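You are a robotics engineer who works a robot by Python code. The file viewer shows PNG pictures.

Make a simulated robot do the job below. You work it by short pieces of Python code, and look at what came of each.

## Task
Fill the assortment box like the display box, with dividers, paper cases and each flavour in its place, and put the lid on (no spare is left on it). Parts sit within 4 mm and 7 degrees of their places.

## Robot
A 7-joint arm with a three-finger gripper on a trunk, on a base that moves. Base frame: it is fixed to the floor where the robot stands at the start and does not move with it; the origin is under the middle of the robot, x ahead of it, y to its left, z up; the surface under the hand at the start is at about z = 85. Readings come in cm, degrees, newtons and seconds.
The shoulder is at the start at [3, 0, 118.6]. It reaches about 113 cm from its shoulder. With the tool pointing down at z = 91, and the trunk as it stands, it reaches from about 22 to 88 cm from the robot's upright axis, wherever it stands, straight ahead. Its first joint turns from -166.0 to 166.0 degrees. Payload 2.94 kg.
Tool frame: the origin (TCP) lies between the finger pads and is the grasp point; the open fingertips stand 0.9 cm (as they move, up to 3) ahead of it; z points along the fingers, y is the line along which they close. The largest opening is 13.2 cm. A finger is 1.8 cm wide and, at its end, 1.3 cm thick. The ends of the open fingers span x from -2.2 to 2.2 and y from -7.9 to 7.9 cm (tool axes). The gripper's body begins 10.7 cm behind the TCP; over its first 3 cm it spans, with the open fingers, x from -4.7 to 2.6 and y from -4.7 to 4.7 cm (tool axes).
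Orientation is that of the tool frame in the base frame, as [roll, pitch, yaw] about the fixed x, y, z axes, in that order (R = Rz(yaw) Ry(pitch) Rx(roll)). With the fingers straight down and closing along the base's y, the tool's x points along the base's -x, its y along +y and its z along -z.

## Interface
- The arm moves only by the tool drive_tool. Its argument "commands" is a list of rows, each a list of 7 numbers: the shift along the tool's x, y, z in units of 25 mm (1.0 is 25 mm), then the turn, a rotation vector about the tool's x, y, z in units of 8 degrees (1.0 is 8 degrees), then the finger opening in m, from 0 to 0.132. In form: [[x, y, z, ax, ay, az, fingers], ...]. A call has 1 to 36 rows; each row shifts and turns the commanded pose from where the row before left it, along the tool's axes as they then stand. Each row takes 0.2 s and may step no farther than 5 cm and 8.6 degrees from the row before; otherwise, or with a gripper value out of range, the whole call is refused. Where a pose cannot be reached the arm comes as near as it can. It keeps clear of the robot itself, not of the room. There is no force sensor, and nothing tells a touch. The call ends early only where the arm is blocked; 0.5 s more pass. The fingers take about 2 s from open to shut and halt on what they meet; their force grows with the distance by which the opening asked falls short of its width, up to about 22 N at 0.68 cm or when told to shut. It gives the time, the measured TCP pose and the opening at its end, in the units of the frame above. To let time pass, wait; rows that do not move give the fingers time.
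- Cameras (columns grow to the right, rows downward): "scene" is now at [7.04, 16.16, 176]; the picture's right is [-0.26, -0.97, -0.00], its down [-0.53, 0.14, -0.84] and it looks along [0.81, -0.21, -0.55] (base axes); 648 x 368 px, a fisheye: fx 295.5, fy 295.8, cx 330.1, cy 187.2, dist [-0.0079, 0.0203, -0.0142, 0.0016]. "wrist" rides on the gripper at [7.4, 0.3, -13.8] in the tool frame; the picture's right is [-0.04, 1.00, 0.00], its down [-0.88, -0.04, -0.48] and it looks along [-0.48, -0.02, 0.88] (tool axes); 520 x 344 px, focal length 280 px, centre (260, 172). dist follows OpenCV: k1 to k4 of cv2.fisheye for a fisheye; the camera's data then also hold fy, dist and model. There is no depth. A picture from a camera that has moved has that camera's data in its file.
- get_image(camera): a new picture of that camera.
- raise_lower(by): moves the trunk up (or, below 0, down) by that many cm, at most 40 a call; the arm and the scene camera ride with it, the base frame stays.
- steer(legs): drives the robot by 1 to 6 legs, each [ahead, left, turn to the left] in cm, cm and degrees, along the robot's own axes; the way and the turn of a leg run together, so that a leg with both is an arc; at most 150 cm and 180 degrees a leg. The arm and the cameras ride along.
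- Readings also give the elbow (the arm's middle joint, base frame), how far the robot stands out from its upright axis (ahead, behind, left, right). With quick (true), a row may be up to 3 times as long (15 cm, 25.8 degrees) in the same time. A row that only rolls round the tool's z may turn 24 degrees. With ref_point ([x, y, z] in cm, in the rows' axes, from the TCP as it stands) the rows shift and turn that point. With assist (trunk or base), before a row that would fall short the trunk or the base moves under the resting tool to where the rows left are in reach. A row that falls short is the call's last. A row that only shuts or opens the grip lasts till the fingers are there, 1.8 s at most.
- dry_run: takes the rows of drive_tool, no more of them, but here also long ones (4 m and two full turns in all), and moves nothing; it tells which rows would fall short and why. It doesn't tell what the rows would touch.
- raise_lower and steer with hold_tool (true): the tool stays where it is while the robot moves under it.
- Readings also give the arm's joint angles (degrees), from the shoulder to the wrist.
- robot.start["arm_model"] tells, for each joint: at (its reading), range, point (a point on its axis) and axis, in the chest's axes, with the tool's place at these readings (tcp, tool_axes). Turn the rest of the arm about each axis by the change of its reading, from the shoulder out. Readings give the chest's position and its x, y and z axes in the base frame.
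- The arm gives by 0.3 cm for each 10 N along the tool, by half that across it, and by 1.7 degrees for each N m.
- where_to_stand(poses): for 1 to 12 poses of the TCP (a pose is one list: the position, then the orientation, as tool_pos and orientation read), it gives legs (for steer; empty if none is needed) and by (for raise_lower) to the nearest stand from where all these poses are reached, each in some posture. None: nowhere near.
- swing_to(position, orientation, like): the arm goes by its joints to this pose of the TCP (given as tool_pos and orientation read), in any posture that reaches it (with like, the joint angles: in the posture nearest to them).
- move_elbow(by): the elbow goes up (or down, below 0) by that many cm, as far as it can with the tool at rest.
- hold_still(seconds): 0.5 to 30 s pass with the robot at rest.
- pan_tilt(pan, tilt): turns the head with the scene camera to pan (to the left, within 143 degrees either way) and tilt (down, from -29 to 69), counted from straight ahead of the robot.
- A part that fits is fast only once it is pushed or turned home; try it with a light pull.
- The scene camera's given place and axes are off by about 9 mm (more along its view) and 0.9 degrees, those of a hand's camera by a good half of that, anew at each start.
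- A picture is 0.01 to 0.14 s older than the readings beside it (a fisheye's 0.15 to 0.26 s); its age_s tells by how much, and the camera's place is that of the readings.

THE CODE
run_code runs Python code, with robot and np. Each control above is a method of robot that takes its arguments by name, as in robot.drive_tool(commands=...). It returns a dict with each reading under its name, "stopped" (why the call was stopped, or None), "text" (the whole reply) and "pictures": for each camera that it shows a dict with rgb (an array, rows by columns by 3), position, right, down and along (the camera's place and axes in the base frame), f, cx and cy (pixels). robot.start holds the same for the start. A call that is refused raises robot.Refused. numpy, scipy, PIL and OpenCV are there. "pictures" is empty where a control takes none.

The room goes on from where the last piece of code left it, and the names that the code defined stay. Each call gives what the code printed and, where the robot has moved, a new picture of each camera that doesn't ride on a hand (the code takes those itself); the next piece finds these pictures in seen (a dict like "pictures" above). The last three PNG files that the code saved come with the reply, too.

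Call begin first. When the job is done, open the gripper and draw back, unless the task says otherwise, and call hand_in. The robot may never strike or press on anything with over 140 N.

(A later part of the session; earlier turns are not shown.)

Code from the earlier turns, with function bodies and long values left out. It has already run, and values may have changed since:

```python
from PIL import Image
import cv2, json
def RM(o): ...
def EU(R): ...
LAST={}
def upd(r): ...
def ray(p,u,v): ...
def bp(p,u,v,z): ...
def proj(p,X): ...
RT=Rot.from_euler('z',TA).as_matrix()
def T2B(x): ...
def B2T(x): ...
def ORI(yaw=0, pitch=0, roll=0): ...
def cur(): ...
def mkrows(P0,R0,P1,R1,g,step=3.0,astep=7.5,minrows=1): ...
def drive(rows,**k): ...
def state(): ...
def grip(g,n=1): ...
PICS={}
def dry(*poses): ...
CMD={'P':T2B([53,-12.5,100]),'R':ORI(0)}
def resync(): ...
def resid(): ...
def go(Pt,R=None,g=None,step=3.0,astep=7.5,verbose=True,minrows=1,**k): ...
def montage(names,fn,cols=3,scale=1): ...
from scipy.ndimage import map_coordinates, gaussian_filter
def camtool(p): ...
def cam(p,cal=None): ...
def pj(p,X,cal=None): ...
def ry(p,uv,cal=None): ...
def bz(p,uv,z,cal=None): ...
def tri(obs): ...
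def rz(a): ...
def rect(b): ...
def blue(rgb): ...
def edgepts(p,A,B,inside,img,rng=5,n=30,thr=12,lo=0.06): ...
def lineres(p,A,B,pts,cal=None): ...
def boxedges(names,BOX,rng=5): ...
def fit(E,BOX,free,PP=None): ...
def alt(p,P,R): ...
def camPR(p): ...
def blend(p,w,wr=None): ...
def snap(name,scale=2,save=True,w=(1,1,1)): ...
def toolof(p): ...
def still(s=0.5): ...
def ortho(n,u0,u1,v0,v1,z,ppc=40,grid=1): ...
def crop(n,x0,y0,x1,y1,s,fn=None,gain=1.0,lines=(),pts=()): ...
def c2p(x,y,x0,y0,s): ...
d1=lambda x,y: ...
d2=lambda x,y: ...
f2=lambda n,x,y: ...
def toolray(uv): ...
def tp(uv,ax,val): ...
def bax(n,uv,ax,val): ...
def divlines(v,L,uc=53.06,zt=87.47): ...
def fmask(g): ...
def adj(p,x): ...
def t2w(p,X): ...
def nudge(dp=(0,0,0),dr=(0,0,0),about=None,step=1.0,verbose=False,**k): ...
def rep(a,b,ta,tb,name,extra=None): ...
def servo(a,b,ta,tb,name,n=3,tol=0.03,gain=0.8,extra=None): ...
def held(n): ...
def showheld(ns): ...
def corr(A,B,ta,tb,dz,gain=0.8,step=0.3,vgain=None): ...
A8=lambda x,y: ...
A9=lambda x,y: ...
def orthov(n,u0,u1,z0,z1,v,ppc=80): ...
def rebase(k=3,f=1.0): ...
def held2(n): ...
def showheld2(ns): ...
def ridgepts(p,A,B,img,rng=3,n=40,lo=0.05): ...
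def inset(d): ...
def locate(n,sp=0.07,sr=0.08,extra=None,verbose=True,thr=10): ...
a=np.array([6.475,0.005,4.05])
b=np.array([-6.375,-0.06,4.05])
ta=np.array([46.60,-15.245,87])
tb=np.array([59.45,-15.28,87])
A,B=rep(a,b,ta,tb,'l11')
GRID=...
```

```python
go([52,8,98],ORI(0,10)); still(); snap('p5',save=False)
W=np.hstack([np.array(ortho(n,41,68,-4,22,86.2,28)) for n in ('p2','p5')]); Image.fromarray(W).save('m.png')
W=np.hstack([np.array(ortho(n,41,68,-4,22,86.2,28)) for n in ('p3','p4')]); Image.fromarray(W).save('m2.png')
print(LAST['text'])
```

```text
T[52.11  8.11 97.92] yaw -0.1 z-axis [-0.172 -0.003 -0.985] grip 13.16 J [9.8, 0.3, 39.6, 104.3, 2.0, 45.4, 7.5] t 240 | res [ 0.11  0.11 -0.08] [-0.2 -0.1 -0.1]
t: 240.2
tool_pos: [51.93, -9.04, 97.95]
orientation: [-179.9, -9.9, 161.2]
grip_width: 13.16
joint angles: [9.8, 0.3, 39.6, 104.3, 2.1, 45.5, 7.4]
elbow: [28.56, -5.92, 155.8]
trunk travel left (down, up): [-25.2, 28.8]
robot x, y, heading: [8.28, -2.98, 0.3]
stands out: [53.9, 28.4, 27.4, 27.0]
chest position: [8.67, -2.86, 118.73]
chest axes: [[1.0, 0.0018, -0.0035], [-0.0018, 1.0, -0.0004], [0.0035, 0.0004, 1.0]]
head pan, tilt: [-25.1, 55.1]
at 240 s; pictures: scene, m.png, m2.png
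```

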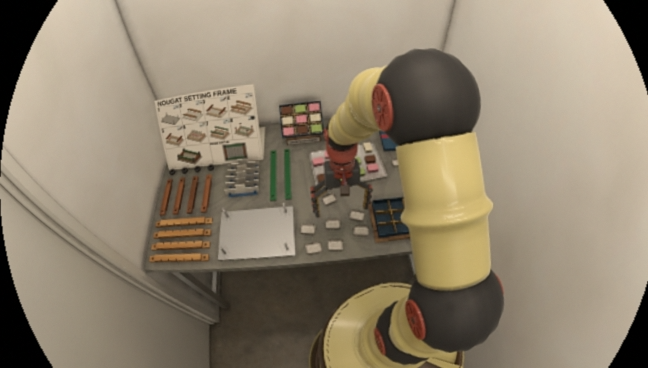

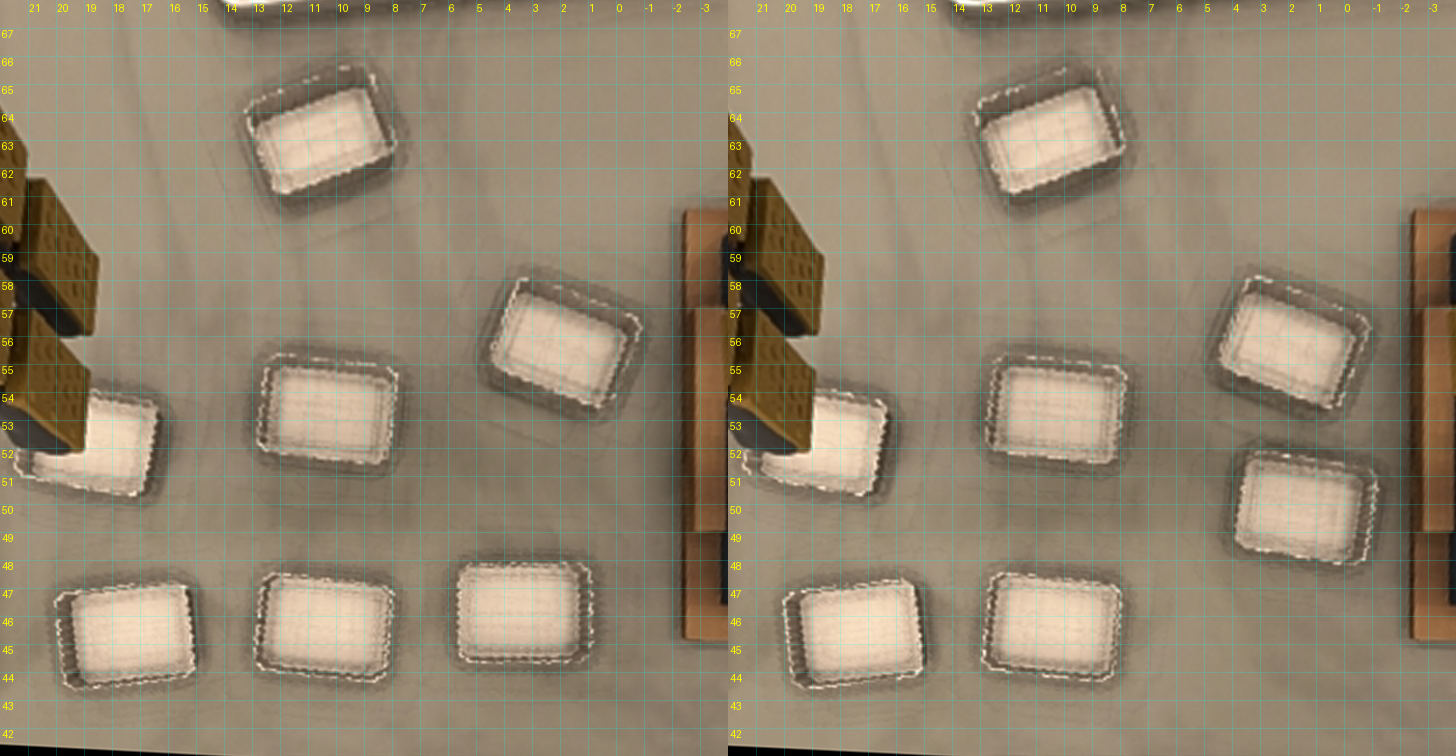

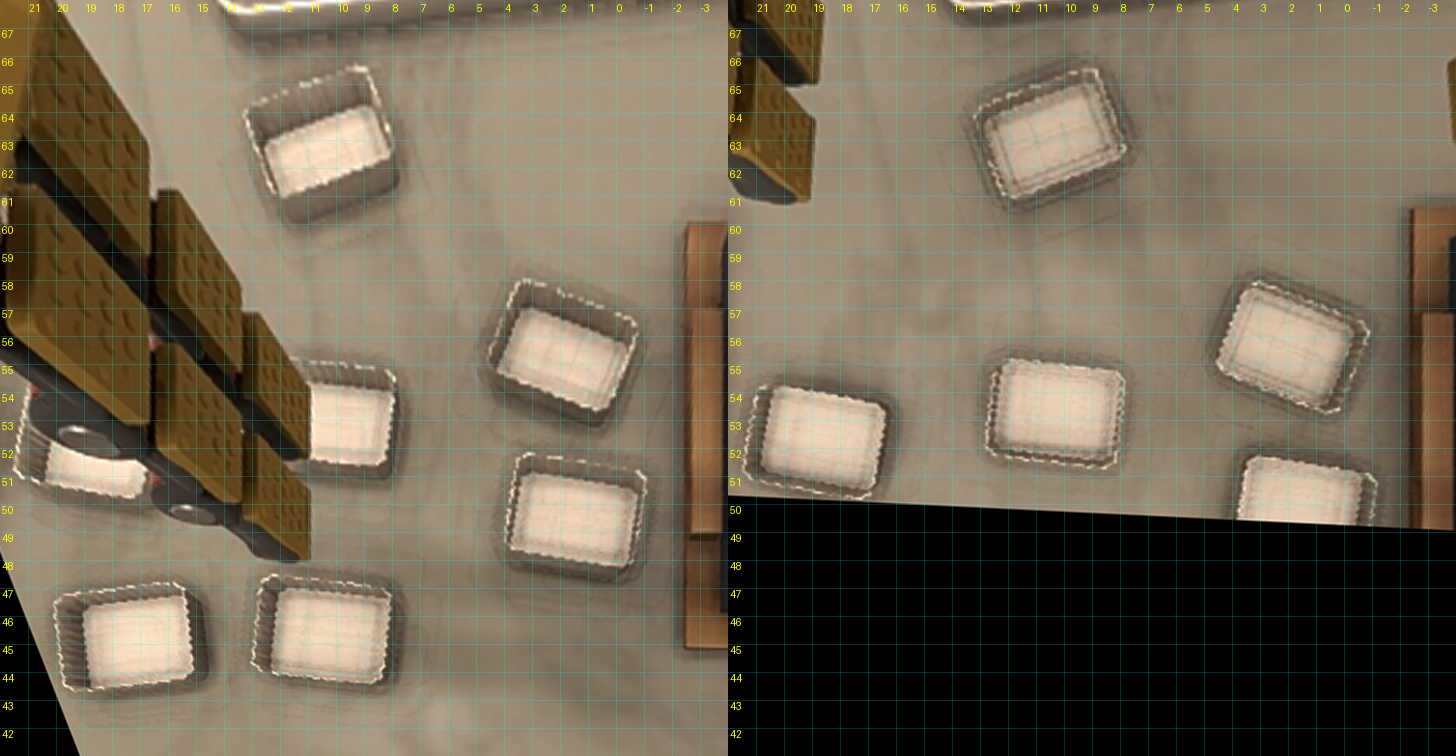

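```python
from scipy.optimize import minimize
from scipy.ndimage import grey_opening
def rrect(W,L,r,n=14):
    P=[];N=[]
    for sx,sy,a0 in ((1,1,0),(-1,1,90),(-1,-1,180),(1,-1,270)):
        for a in np.radians(np.linspace(a0,a0+90,4)):
            P.append([sx*(W/2-r)+r*np.cos(a),sy*(L/2-r)+r*np.sin(a),0])
    P=np.array(P); out=[]
    for i in range(len(P)):
        A,B=P[i],P[(i+1)%len(P)]; k=max(1,int(np.linalg.norm(B-A)/0.1))
        out+=[A+(B-A)*j/k for j in range(k)]
    return np.array(out)
CS=[3.55,4.8,0.45,86.2]
def tophat(p,s=0.6):
    if ('th',s) not in p:
        g=p['rgb'].astype(float).mean(2); t=g-grey_opening(g,size=(4,4)); p[('th',s)]=gaussian_filter(np.minimum(t,45),s)
    return p[('th',s)]
def caseout(x,z=None,W=None,L=None):
    return rrect(W or CS[0],L or CS[1],CS[2])@rz(x[2]).T+[x[0],x[1],z or CS[3]]
def fitcase(ns,x0,z=None,rng=0.6,arng=8):
    ns=[ns] if isinstance(ns,str) else ns; O=rrect(*CS[:3]); z=z or CS[3]
    def sc(x,s):
        X=O@rz(x[2]).T+[x[0],x[1],z]; t=0
        for n in ns:
            q=pj(PICS[n],X); t+=map_coordinates(tophat(PICS[n],s),[q[:,1],q[:,0]],order=1).mean()
        return -t/len(ns)
    g=[(x0[0]+du,x0[1]+dv,x0[2]+da) for du in np.arange(-rng,rng+.01,0.12) for dv in np.arange(-rng,rng+.01,0.12) for da in np.arange(-arng,arng+.1,4)]
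    x=np.array(min(g,key=lambda x:sc(x,1.0)))
    r=minimize(sc,x,args=(0.6,),method='Nelder-Mead',options=dict(initial_simplex=[x,x+[.06,0,0],x+[0,.06,0],x+[0,0,2]],xatol=0.005,fatol=0.01))
    return r.x,-r.fun
C0={'A':(49.85,1.45,-8),'B':(55.7,1.9,-22),'C':(53.4,10.3,-6),'D':(45.6,10.4,-6),'E':(45.3,17.6,7),'F':(52.3,19,-11),'G':(63.3,10.6,20)}
for k,x0 in C0.items():
    print(k,[(n,*[np.round(a,2).tolist() for a in fitcase(n,x0,rng=0.36,arng=4)]) for n in ('p5','p3','p4','p1') if 15<pj(PICS[n],[x0[0],x0[1],86.2])[0,1]<300])
# size and height
def sc(y):
    t=0
    for j,k in enumerate('BCG'):
        X=caseout(y[3+3*j:6+3*j],y[2],y[0],y[1])
        for n in ('p5','p3','p4','p1','p2'):
            if k=='C' and n=='p3': continue
            q=pj(PICS[n],X); t+=map_coordinates(tophat(PICS[n],1.0),[q[:,1],q[:,0]],order=1).mean()
    return -t
y0=np.r_[3.55,4.8,86.2,np.concatenate([fitcase('p4',C0[k])[0] for k in 'BCG'])]
r=minimize(sc,y0,method='Nelder-Mead',options=dict(initial_simplex=np.vstack([y0,y0+np.diag([.05,.05,.1]+[.05,.05,1]*3)]),maxfev=1500)); print(r.x.round(2))
crop('p3',215,115,330,240,10,'m.png',gain=1.2);
```

```text
A [('p5', [49.87, 1.45, -8.76], 15.84), ('p3', [49.81, 1.5, -6.46], 14.59), ('p1', [49.5, 1.84, -0.85], 4.93)]
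B [('p5', [55.79, 1.86, -20.97], 12.67), ('p3', [55.7, 1.93, -21.08], 13.34), ('p4', [55.62, 1.88, -20.54], 15.05), ('p1', [55.77, 1.86, -21.2], 14.12)]
C [('p5', [53.43, 10.27, -7.86], 15.16), ('p3', [53.31, 10.52, -6.68], 11.94), ('p4', [53.27, 10.35, -6.47], 15.83), ('p1', [53.42, 10.38, -5.91], 19.49)]
D [('p5', [45.62, 10.45, -4.91], 16.31), ('p3', [45.51, 10.49, -7.16], 14.19), ('p1', [45.56, 10.52, -6.6], 18.5)]
E [('p5', [45.37, 17.49, 5.93], 17.95), ('p3', [45.25, 17.54, 6.85], 16.0)]
F [('p5', [52.41, 19.0, -12.05], 11.45), ('p3', [52.33, 18.87, -9.93], 14.0), ('p4', [52.26, 18.89, -10.04], 14.51)]
G [('p5', [63.49, 10.55, 20.95], 11.72), ('p3', [63.31, 10.59, 20.17], 14.29), ('p4', [63.28, 10.58, 21.94], 14.45), ('p1', [63.44, 10.64, 20.28], 13.84)]
[  3.32   4.64  86.25  55.74   1.85 -21.3   53.46  10.35  -6.31  63.42
  10.58  20.64]
at 240 s; pictures: m.png
```

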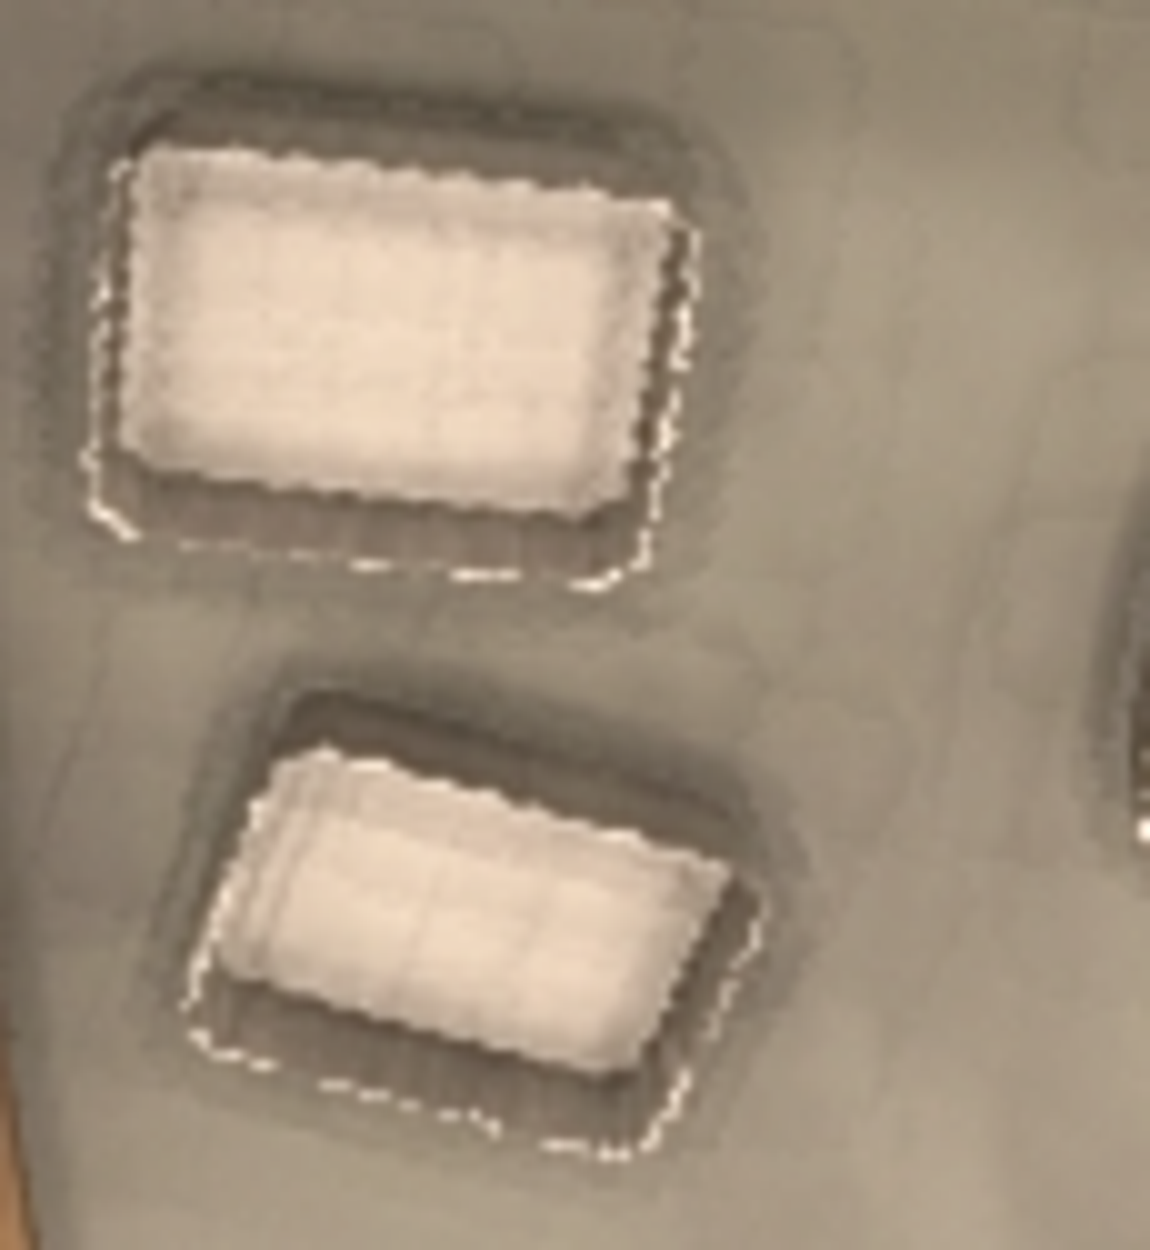

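```python
CS=[3.45,4.73,0.45,86.25]
def closed(X): return np.vstack([X,X[:1]])
def hovercase(x,yo=-90,op=0.044,zh=91.0,name='q',pre=True):
    R=ORI(x[2]+yo)
    if pre: go([x[0],x[1],95],R,g=op,verbose=False)
    go([x[0],x[1],zh],R,g=op,step=1.5,verbose=False); still(); snap(name,save=False)
    xx,s=fitcase(name,x); print('case',np.round(xx,2),'score',round(s,1),'tool',toolof(PICS[name])[0].round(2),state())
    return xx,s
x,s=hovercase((63.4,10.6,21),name='q1')
crop('q1',170,60,350,220,7,'m.png',lines=[closed(caseout(x))]);
```

```text
case [63.4  10.63 20.4 ] score 17.2 tool [63.45 10.63 91.08] T[63.42 10.62 91.21] yaw -69.0 z-axis [ 0.002 -0.001 -1.   ] grip 4.42 J [8.2, 13.6, 40.6, 92.3, -0.1, 33.2, 79.7] t 244
at 244 s; pictures: scene, m.png
```

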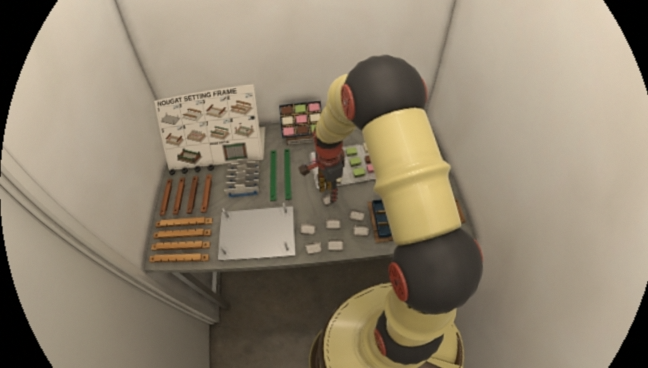

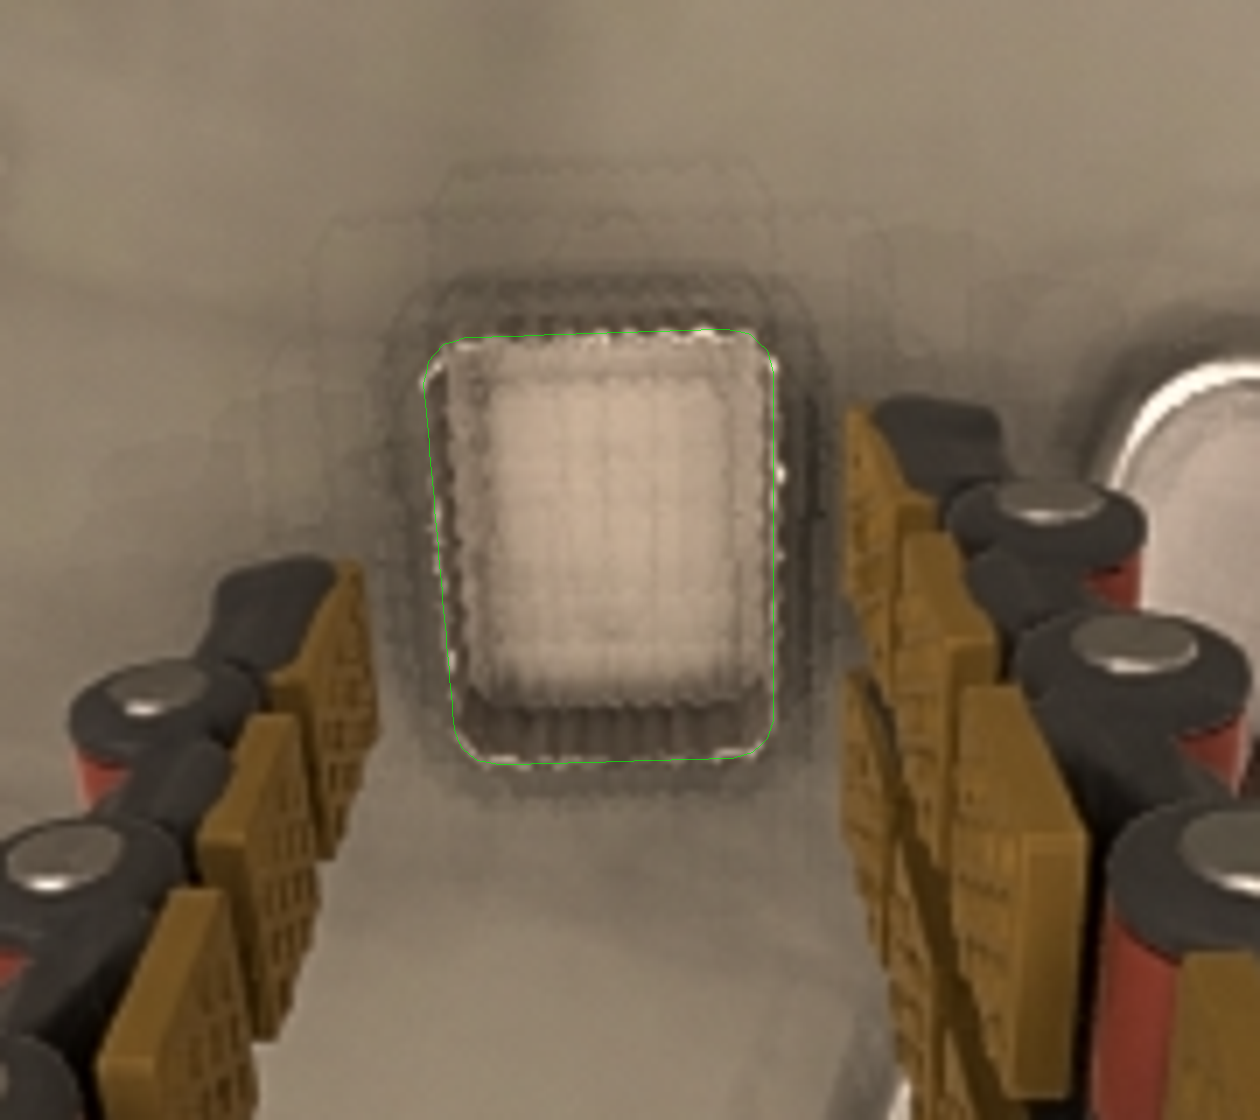

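```python
go([x[0]-0.03,x[1],88.35],ORI(x[2]-90),step=0.8); still(); snap('q2',save=False)
print(toolof(PICS['q2'])[0].round(2))
grip(0.033); still(); snap('q3',save=False); print(LAST['grip_width'])
nudge((0,0,1.5),step=0.5); still(); snap('q4',save=False); print(LAST['grip_width'])
Image.fromarray(np.hstack([np.array(crop(n,195,90,325,220,4)) for n in ('q2','q3','q4')])).save('m.png')
```

```text
T[63.39 10.67 88.4 ] yaw -69.5 z-axis [-0.003 -0.003 -1.   ] grip 4.42 J [8.1, 16.1, 41.6, 91.1, -0.2, 30.9, 80.3] t 246 | res [0.02 0.04 0.05] [-0.2  0.2  0.1]
[63.4  10.64 88.45]
T[63.36 10.63 88.36] yaw -69.5 z-axis [-0.002 -0.004 -1.   ] grip 3.48 J [8.2, 16.1, 41.7, 91.1, -0.2, 30.9, 80.3] t 247
3.48
3.48
at 249 s; pictures: scene, m.png
```

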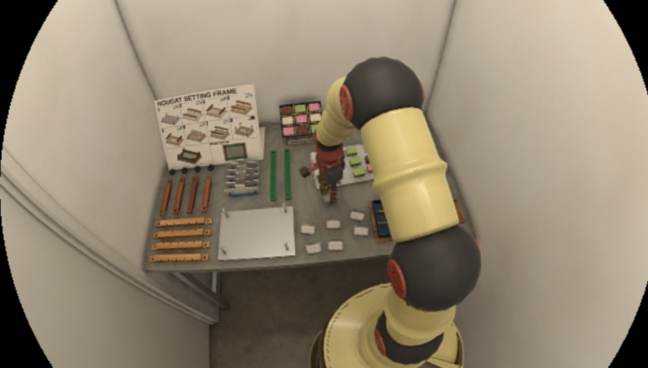

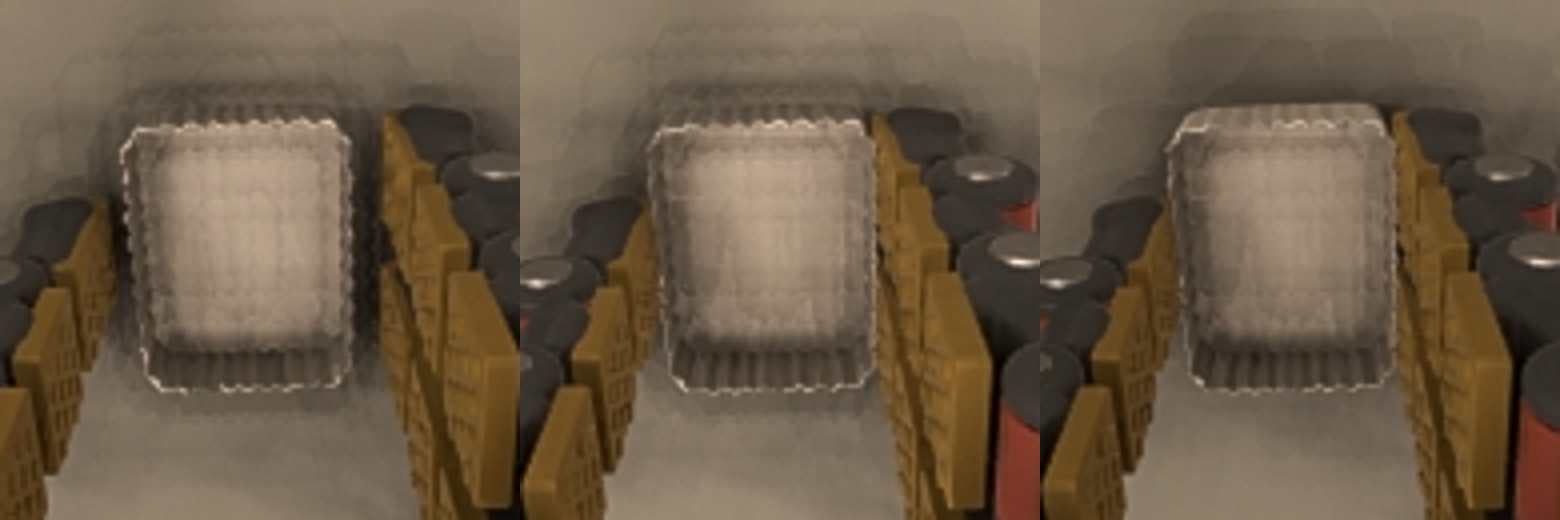

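```python
CU=[48.64,53.045,57.45]; CV=[-6.86,-12.46,-18.05]
def cellxy(i,j): return np.array([CU[i]+0.003*(CV[j]+12.4),CV[j]-0.003*(CU[i]-53)])
def inhand_case(n,zt,yo):
    P,R=toolof(PICS[n]); c=P+R@[0,0,zt]; yaw=np.degrees(np.arctan2(-R[1,0],-R[0,0]))-yo
    x,s=fitcase(n,(c[0],c[1],yaw),z=c[2],rng=0.36,arng=4)
    off=R.T@(np.array([x[0],x[1],c[2]])-P)
    return off,x[2]-yaw,s
def alignheld(off,dyaw,yo,tgt,ztcp,name,n=2,tol=0.06,tyaw=-0.16):
    for it in range(n+1):
        still(); snap(name,save=False); q=locate(name,verbose=False); P,R=toolof(q); c=P+R@off
        yaw=np.degrees(np.arctan2(-R[1,0],-R[0,0]))-yo+dyaw
        e=np.r_[tgt-c[:2],ztcp-P[2]]; ea=(tyaw-yaw+90)%180-90
        print('   held at',c.round(2),'yaw %.1f'%yaw,'err',e.round(2),'tcp z %.2f'%P[2])
        if (np.abs(e[:2]).max()<tol and abs(e[2])<0.1 and abs(ea)<1) or it==n: break
        nudge(e*np.array([0.8,0.8,0.9]),(0,0,ea if abs(ea)>0.5 else 0),about=c,step=0.3)
    return c
off,dyaw,s=inhand_case('q4',2.15,-90); print(off.round(2),dyaw,s)
nudge((0,0,3.5),step=1.2)
t=cellxy(1,1)
go([t[0],t[1],93.5],ORI(-90.16-dyaw),step=2)
go([t[0],t[1],91.8],ORI(-90.16-dyaw),step=1)
c=alignheld(off,dyaw,-90,t,91.8,'q5',n=1)
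nudge((0,0,-1.15),step=0.4)
c=alignheld(off,dyaw,-90,t,90.55,'q6',n=1)
crop('q6L',150,30,370,250,6,'m.png',gain=1.3,lines=[closed(caseout([t[0],t[1],0],z=c[2]))]);
```

```text
[-0.03 -0.01  2.15] -0.27940549682412197 14.391746776769851
T[ 52.83 -12.48  93.6 ] yaw -89.7 z-axis [ 0.002 -0.002 -1.   ] grip 3.48 J [36.9, 1.0, 43.1, 106.2, 0.2, 29.5, 71.4] t 253 | res [-0.21 -0.02  0.1 ] [-0.1 -0.1  0.2]
T[ 52.91 -12.63  91.85] yaw -89.7 z-axis [ 0.002 -0.002 -1.   ] grip 3.48 J [37.0, 2.6, 44.0, 105.5, 0.2, 27.7, 71.3] t 254 | res [-0.13 -0.17  0.05] [-0.1 -0.1  0.2]
   held at [ 52.86 -12.59  89.76] yaw 0.1 err [ 0.18  0.13 -0.11] tcp z 91.91
   held at [ 53.   -12.51  89.6 ] yaw 0.1 err [0.05 0.05 0.05] tcp z 91.75
   held at [ 53.1  -12.48  88.51] yaw 0.1 err [-0.05  0.02 -0.11] tcp z 90.66
   held at [ 53.07 -12.42  88.46] yaw 0.1 err [-0.02 -0.04 -0.06] tcp z 90.61
at 258 s; pictures: scene, m.png
```

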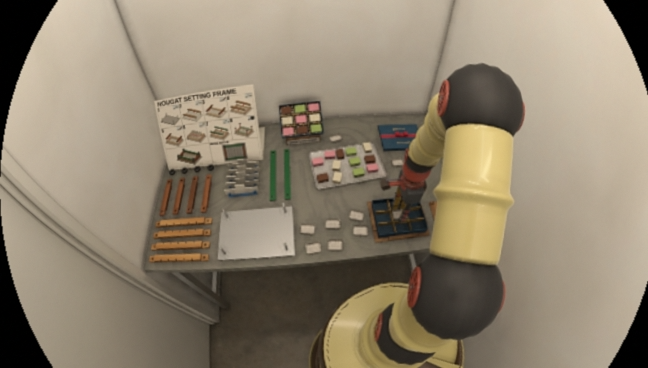

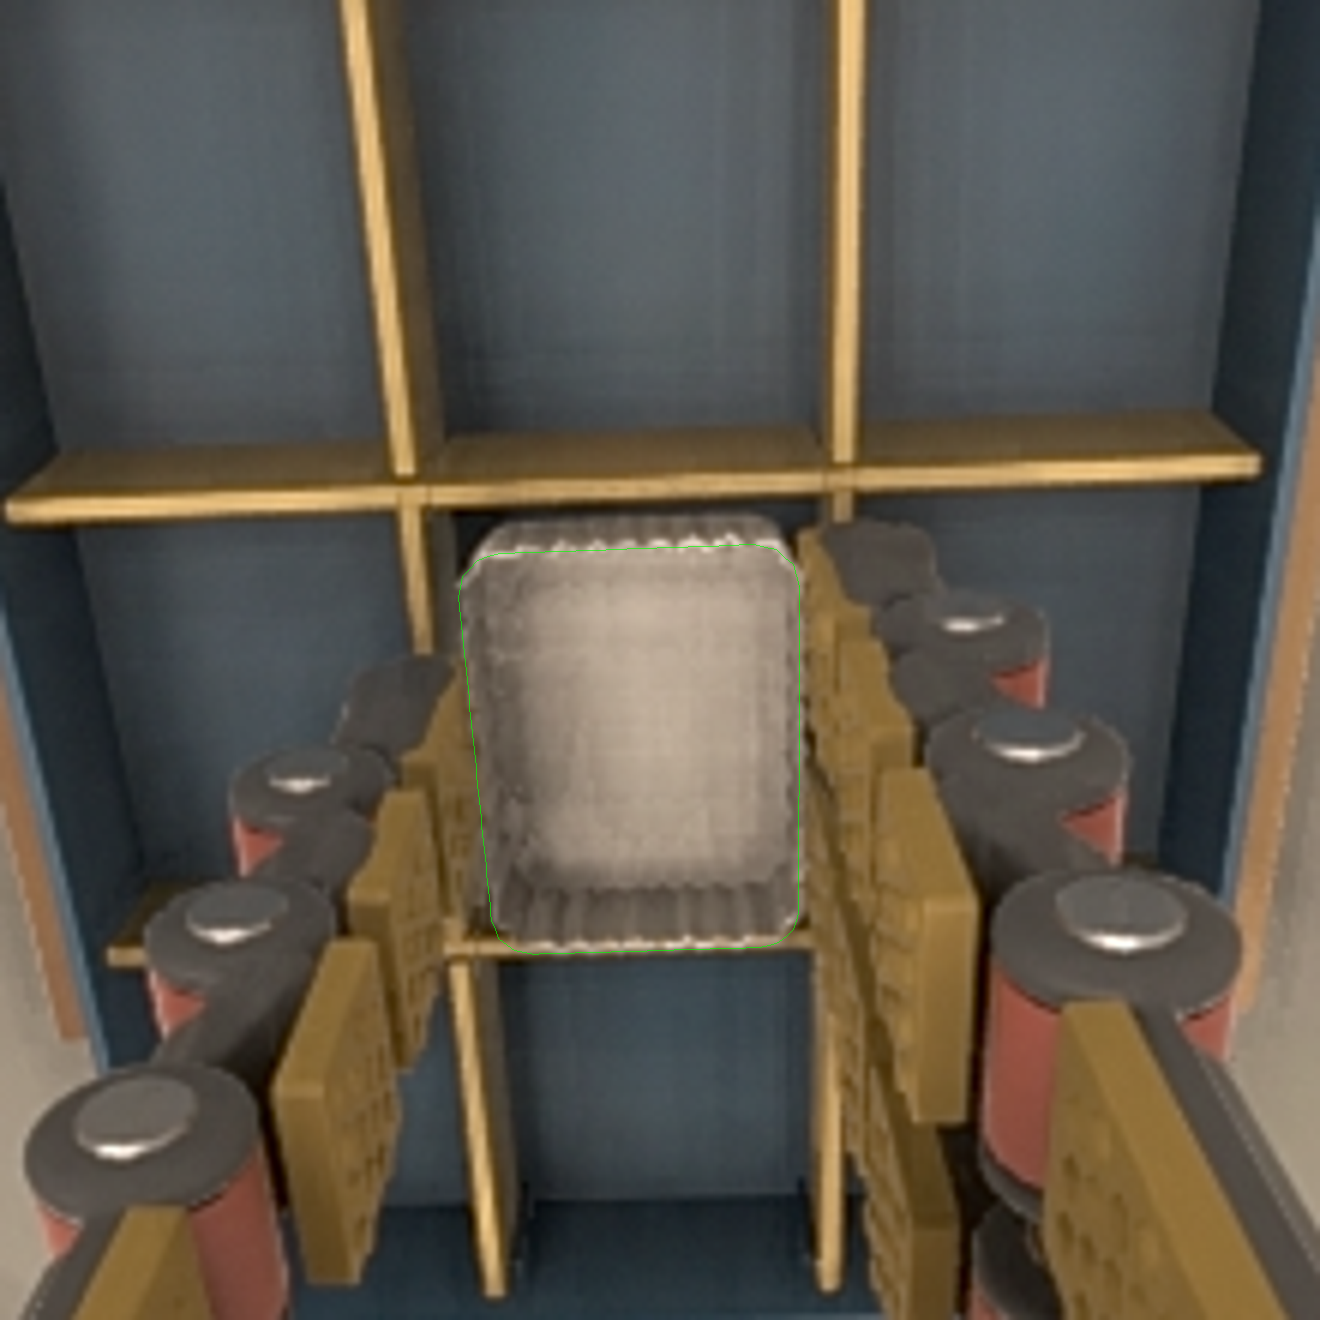

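```python
grip(0.039); still(); snap('q7',save=False); locate('q7')
nudge((0,0,3),step=1); still(); snap('q8',save=False); locate('q8')
ZC=86.9
for n in ('q7L','q8L'):
    x,s=fitcase(n,(t[0],t[1],0),z=ZC,rng=0.48); print(x.round(2),s,'off',(x[:2]-t).round(2))
Image.fromarray(np.hstack([np.array(crop(n,190,60,330,200,5,gain=1.3,lines=[closed(caseout(x,z=ZC))])) for n in ('q7L','q8L')])).save('m.png')
```

```text
T[ 53.06 -12.39  90.64] yaw -90.2 z-axis [-0.002  0.    -1.   ] grip 3.81 J [36.7, 4.2, 44.7, 104.6, 0.0, 26.5, 72.3] t 259
locate q7 [-0.03  0.   -0.01  0.03  0.    0.05] [('0', 24, -0.08), ('2', 23, 0.01)]
locate q8 [-0.17  0.02 -0.02  0.    0.02  0.04] [('0', 23, -0.0), ('1', 5, 0.01), ('2', 24, 0.0)]
[ 53.1  -12.32   0.11] 18.129578404389544 off [0.06 0.14]
[ 52.44 -12.26  -0.43] 23.15680940490816 off [-0.6  0.2]
at 261 s; pictures: scene, m.png
```

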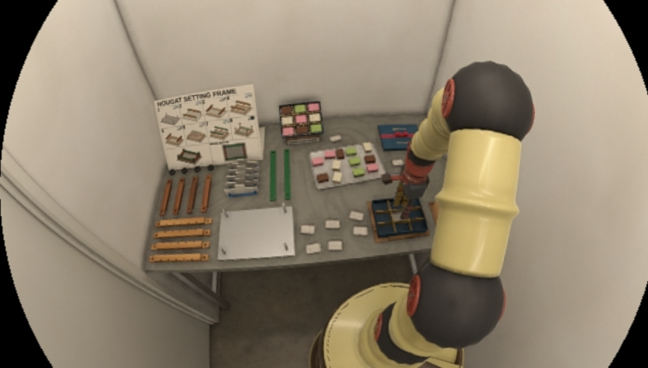

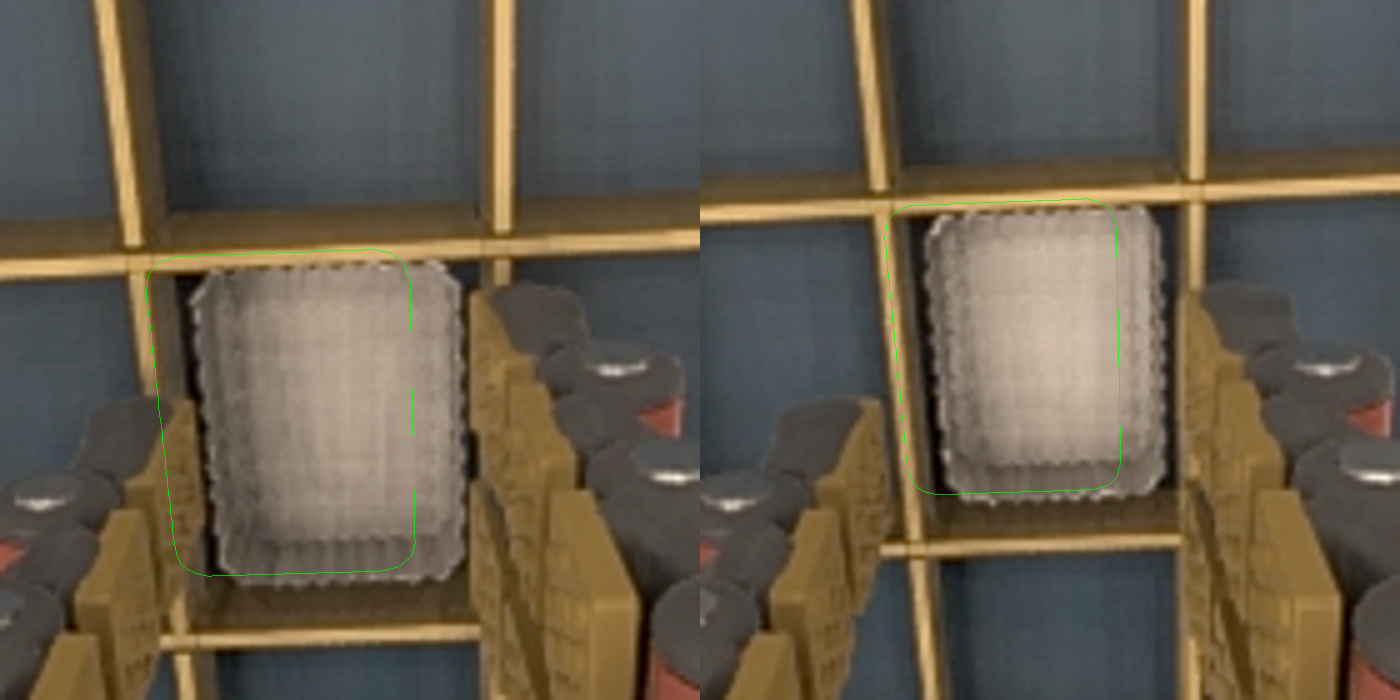

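```python
def tophat(p,s=0.6):
    if ('th2',s) not in p:
        f=p['rgb'].astype(float); g=f.mean(2); t=g-grey_opening(g,size=(4,4))
        gold=cv2.dilate((((f[...,0]-f[...,2])/(f[...,0]+1))>0.36).astype(np.uint8),np.ones((2,2),np.uint8))
        p[('th2',s)]=gaussian_filter(np.minimum(t,45)*(1-gold),s)
    return p[('th2',s)]
for n in ('q7L','q8L'):
    x,s=fitcase(n,(t[0],t[1],0),z=ZC,rng=0.36); print(x.round(2),s,'off',(x[:2]-t).round(2))
def pickcase(x0,tag,yo=-90,op=0.044,zg=88.5,x=None):
    if x is None:
        x,s=hovercase(x0,yo,op,name=tag+'h')
        assert s>11 and np.hypot(x[0]-x0[0],x[1]-x0[1])<0.5, 'case not where expected'
    P=toolof(PICS[tag+'h'])[0]; d=(B2T(CMD['P'])-P)*0.7
    go([x[0]+d[0],x[1]+d[1],zg],ORI(x[2]+yo),step=0.8,verbose=False); still(); snap(tag+'d',save=False)
    z=toolof(PICS[tag+'d'])[0][2]
    if abs(z-zg)>0.09: nudge((0,0,zg-z)); still(); snap(tag+'d',save=False); z=toolof(PICS[tag+'d'])[0][2]
    grip(0.033); still()
    nudge((0,0,1.5),step=0.5); still(); snap(tag+'u',save=False)
    off,dyaw,s=inhand_case(tag+'u',z-86.25,yo); print('in hand',off.round(2),round(dyaw,1),round(s,1),LAST['grip_width'])
    assert LAST['grip_width']>3.38 and s>9 and np.abs(off[:2]).max()<0.4, 'bad hold'
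    return off,dyaw
def placecase(i,j,off,dyaw,tag,yo=-90):
    t=cellxy(i,j); zt=90.55 if i==1 else 91.0
    P=B2T(CMD['P']); go([P[0],P[1],94],step=1.5,verbose=False)
    R=ORI(yo-0.16-dyaw); o=RT.T@R@off
    go([t[0]-o[0],t[1]-o[1],94],R,step=2.5,verbose=False)
    go([t[0]-o[0],t[1]-o[1],91.8],R,step=1,verbose=False)
    alignheld(off,dyaw,yo,t,91.8,tag+'a',n=1,tol=0.1)
    nudge((0,0,zt+0.05-toolof(PICS[tag+'aL'])[0][2]),step=0.4)
    c=alignheld(off,dyaw,yo,t,zt,tag+'b',n=2,tol=0.08)
    o2,dy2,s=inhand_case(tag+'bL',off[2],yo); print('recheck',o2.round(2),round(dy2,1),round(s,1))
    assert np.abs(o2-off).max()<0.15 and np.abs(c[:2]-t).max()<0.2,'not aligned'
    grip(0.039); still()
    nudge((0,0,3),step=1); still(); snap(tag+'e',save=False); locate(tag+'e',verbose=False)
    x,s=fitcase(tag+'eL',(t[0],t[1],0),z=ZC,rng=0.36); print('placed',(i,j),'off',(x[:2]-t).round(2),'yaw %.1f'%x[2],round(s,1))
    Image.fromarray(np.hstack([np.array(crop(tag+'u',190,60,330,200,5,gain=1.3)),np.array(crop(tag+'eL',190,60,330,200,5,gain=1.3,lines=[closed(caseout(x,z=ZC))]))])).save(tag+'.png')
off,dyaw=pickcase((55.72,1.88,-21),'B',op=0.043)
placecase(2,2,off,dyaw,'B')
```

```text
[ 53.11 -12.38   0.51] 7.220717998048498 off [0.07 0.08]
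[ 53.11 -12.34   0.6 ] 8.714554424702143 off [0.06 0.12]
case [ 55.76   1.91 -20.92] score 17.3 tool [55.81  1.61 90.92] T[55.77  1.58 90.89] yaw -111.1 z-axis [-0.  0. -1.] grip 4.26 J [18.0, 4.4, 44.2, 104.2, 0.1, 27.0, 111.9] t 265
T[55.69  1.99 88.55] yaw -111.1 z-axis [-0.002 -0.001 -1.   ] grip 3.48 J [17.4, 6.6, 45.7, 103.3, 0.1, 24.3, 112.5] t 268
in hand [-0.07 -0.01  2.27] -1.3 12.7 3.48
   held at [ 57.3  -18.14  89.58] yaw -0.2 err [ 0.13  0.08 -0.05] tcp z 91.85
   held at [ 57.43 -18.09  89.51] yaw -0.2 err [0.   0.03 0.02] tcp z 91.78
   held at [ 57.47 -18.05  88.79] yaw -0.2 err [-0.03 -0.01 -0.06] tcp z 91.06
recheck [-0.06 -0.02  2.27] -2.4 11.0
T[ 57.47 -17.89  91.12] yaw -89.0 z-axis [ 0.002  0.    -1.   ] grip 3.85 J [41.2, 10.6, 41.4, 96.8, -0.1, 31.0, 66.7] t 279
placed (2, 2) off [ 0.02 -0.04] yaw 0.6 8.8
at 281 s; pictures: scene, B.png
```

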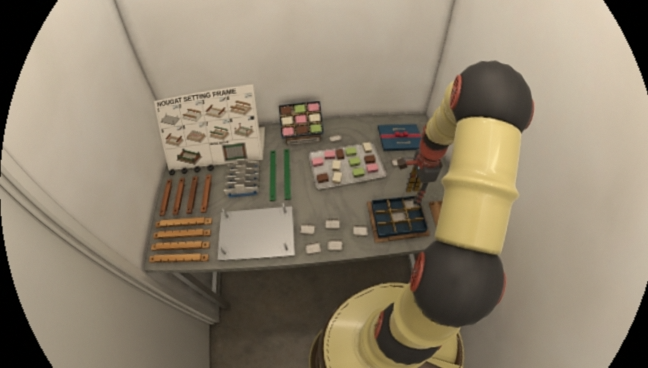

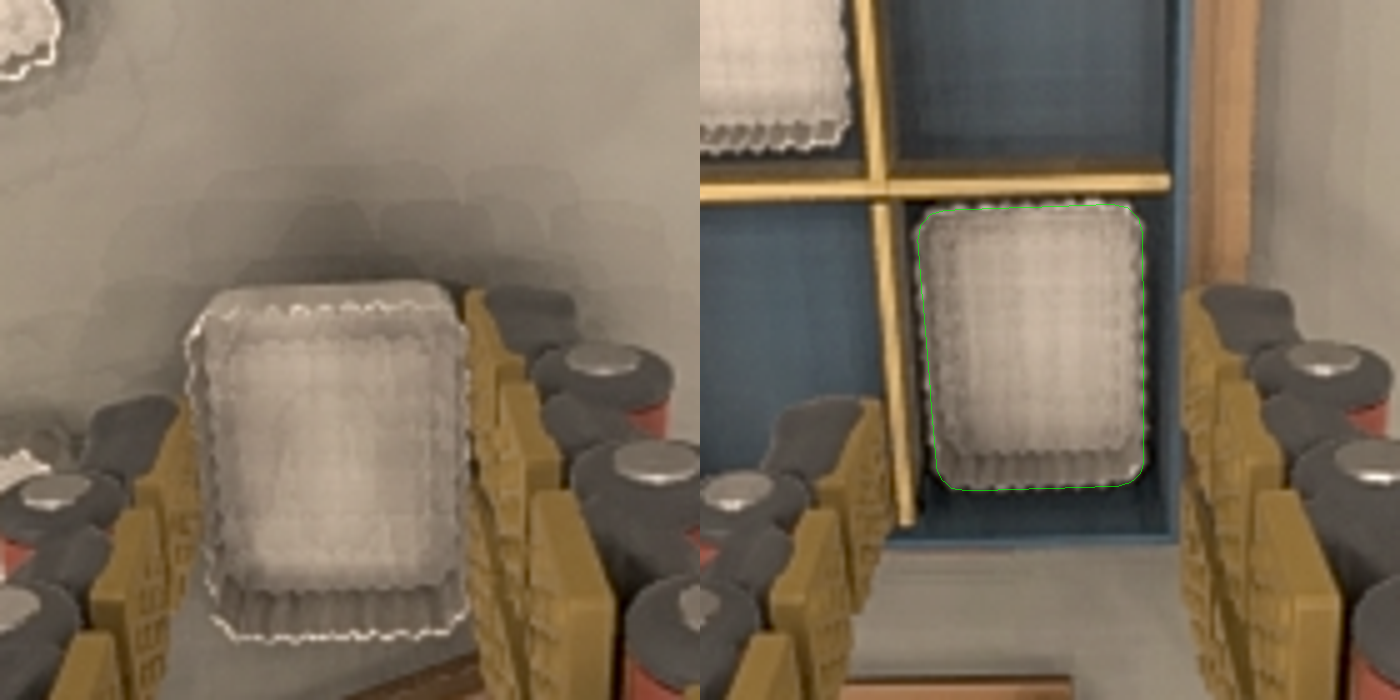

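```python
off,dyaw=pickcase((49.85,1.47,-7.5),'A')
placecase(1,2,off,0.3*dyaw,'A')
off,dyaw=pickcase((53.4,10.35,-6.5),'C')
placecase(0,2,off,0.3*dyaw,'C')
```

```text
case [49.88  1.38 -9.13] score 17.5 tool [49.88  1.46 90.98] T[49.85  1.46 90.92] yaw -97.3 z-axis [ 0.003 -0.006 -1.   ] grip 4.37 J [17.9, -2.1, 46.3, 112.7, -0.4, 22.6, 98.6] t 285
T[49.92  1.36 88.63] yaw -99.1 z-axis [-0.002 -0.003 -1.   ] grip 3.48 J [18.0, 0.6, 47.9, 111.2, -0.7, 20.2, 100.6] t 287
in hand [ 0.06 -0.01  2.25] 0.0 9.1 3.48
   held at [ 52.9  -18.2   89.62] yaw -0.0 err [ 0.12  0.15 -0.07] tcp z 91.87
   held at [ 53.04 -18.04  89.46] yaw -0.0 err [-0.01 -0.01  0.09] tcp z 91.71
   held at [ 53.01 -17.96  88.4 ] yaw -0.0 err [ 0.02 -0.09 -0.1 ] tcp z 90.65
   held at [ 53.02 -18.07  88.37] yaw 0.0 err [ 0.01  0.02 -0.07] tcp z 90.62
recheck [ 0.1  -0.    2.25] 2.2 9.9
T[ 53.05 -18.13  90.7 ] yaw -90.4 z-axis [ 0.     0.002 -1.   ] grip 3.80 J [43.7, 6.9, 43.0, 102.3, 0.4, 27.7, 65.2] t 299
placed (1, 2) off [ 0.03 -0.09] yaw -0.4 11.4
case [53.34 10.44 -6.49] score 17.4 tool [53.45 10.26 91.  ] T[53.38 10.22 90.95] yaw -96.5 z-axis [ 0.005 -0.002 -1.   ] grip 4.36 J [6.3, 2.7, 43.9, 106.9, -0.4, 26.1, 109.4] t 306
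T[53.44 10.37 88.46] yaw -96.5 z-axis [ 0.005 -0.004 -1.   ] grip 3.50 J [6.0, 5.1, 45.4, 105.7, -0.5, 23.4, 109.8] t 308
in hand [-0.   -0.01  2.29] 0.2 10.5 3.5
   held at [ 48.53 -18.06  89.59] yaw -0.3 err [ 0.09  0.03 -0.08] tcp z 91.88
   held at [ 48.54 -18.03  88.84] yaw -0.3 err [ 0.09 -0.01 -0.12] tcp z 91.12
   held at [ 48.54 -18.05  88.83] yaw -0.3 err [ 0.08  0.02 -0.11] tcp z 91.11
   held at [ 48.62 -18.04  88.76] yaw -0.3 err [ 0.    0.01 -0.05] tcp z 91.05
recheck [ 0.01 -0.01  2.29] -0.1 13.5
T[ 48.84 -18.11  91.05] yaw -90.5 z-axis [-0.002 -0.002 -1.   ] grip 3.85 J [45.9, 2.0, 43.8, 108.3, -0.1, 25.7, 63.4] t 321
placed (0, 2) off [0.04 0.06] yaw 1.0 10.3
at 323 s; pictures: scene, A.png, C.png
```

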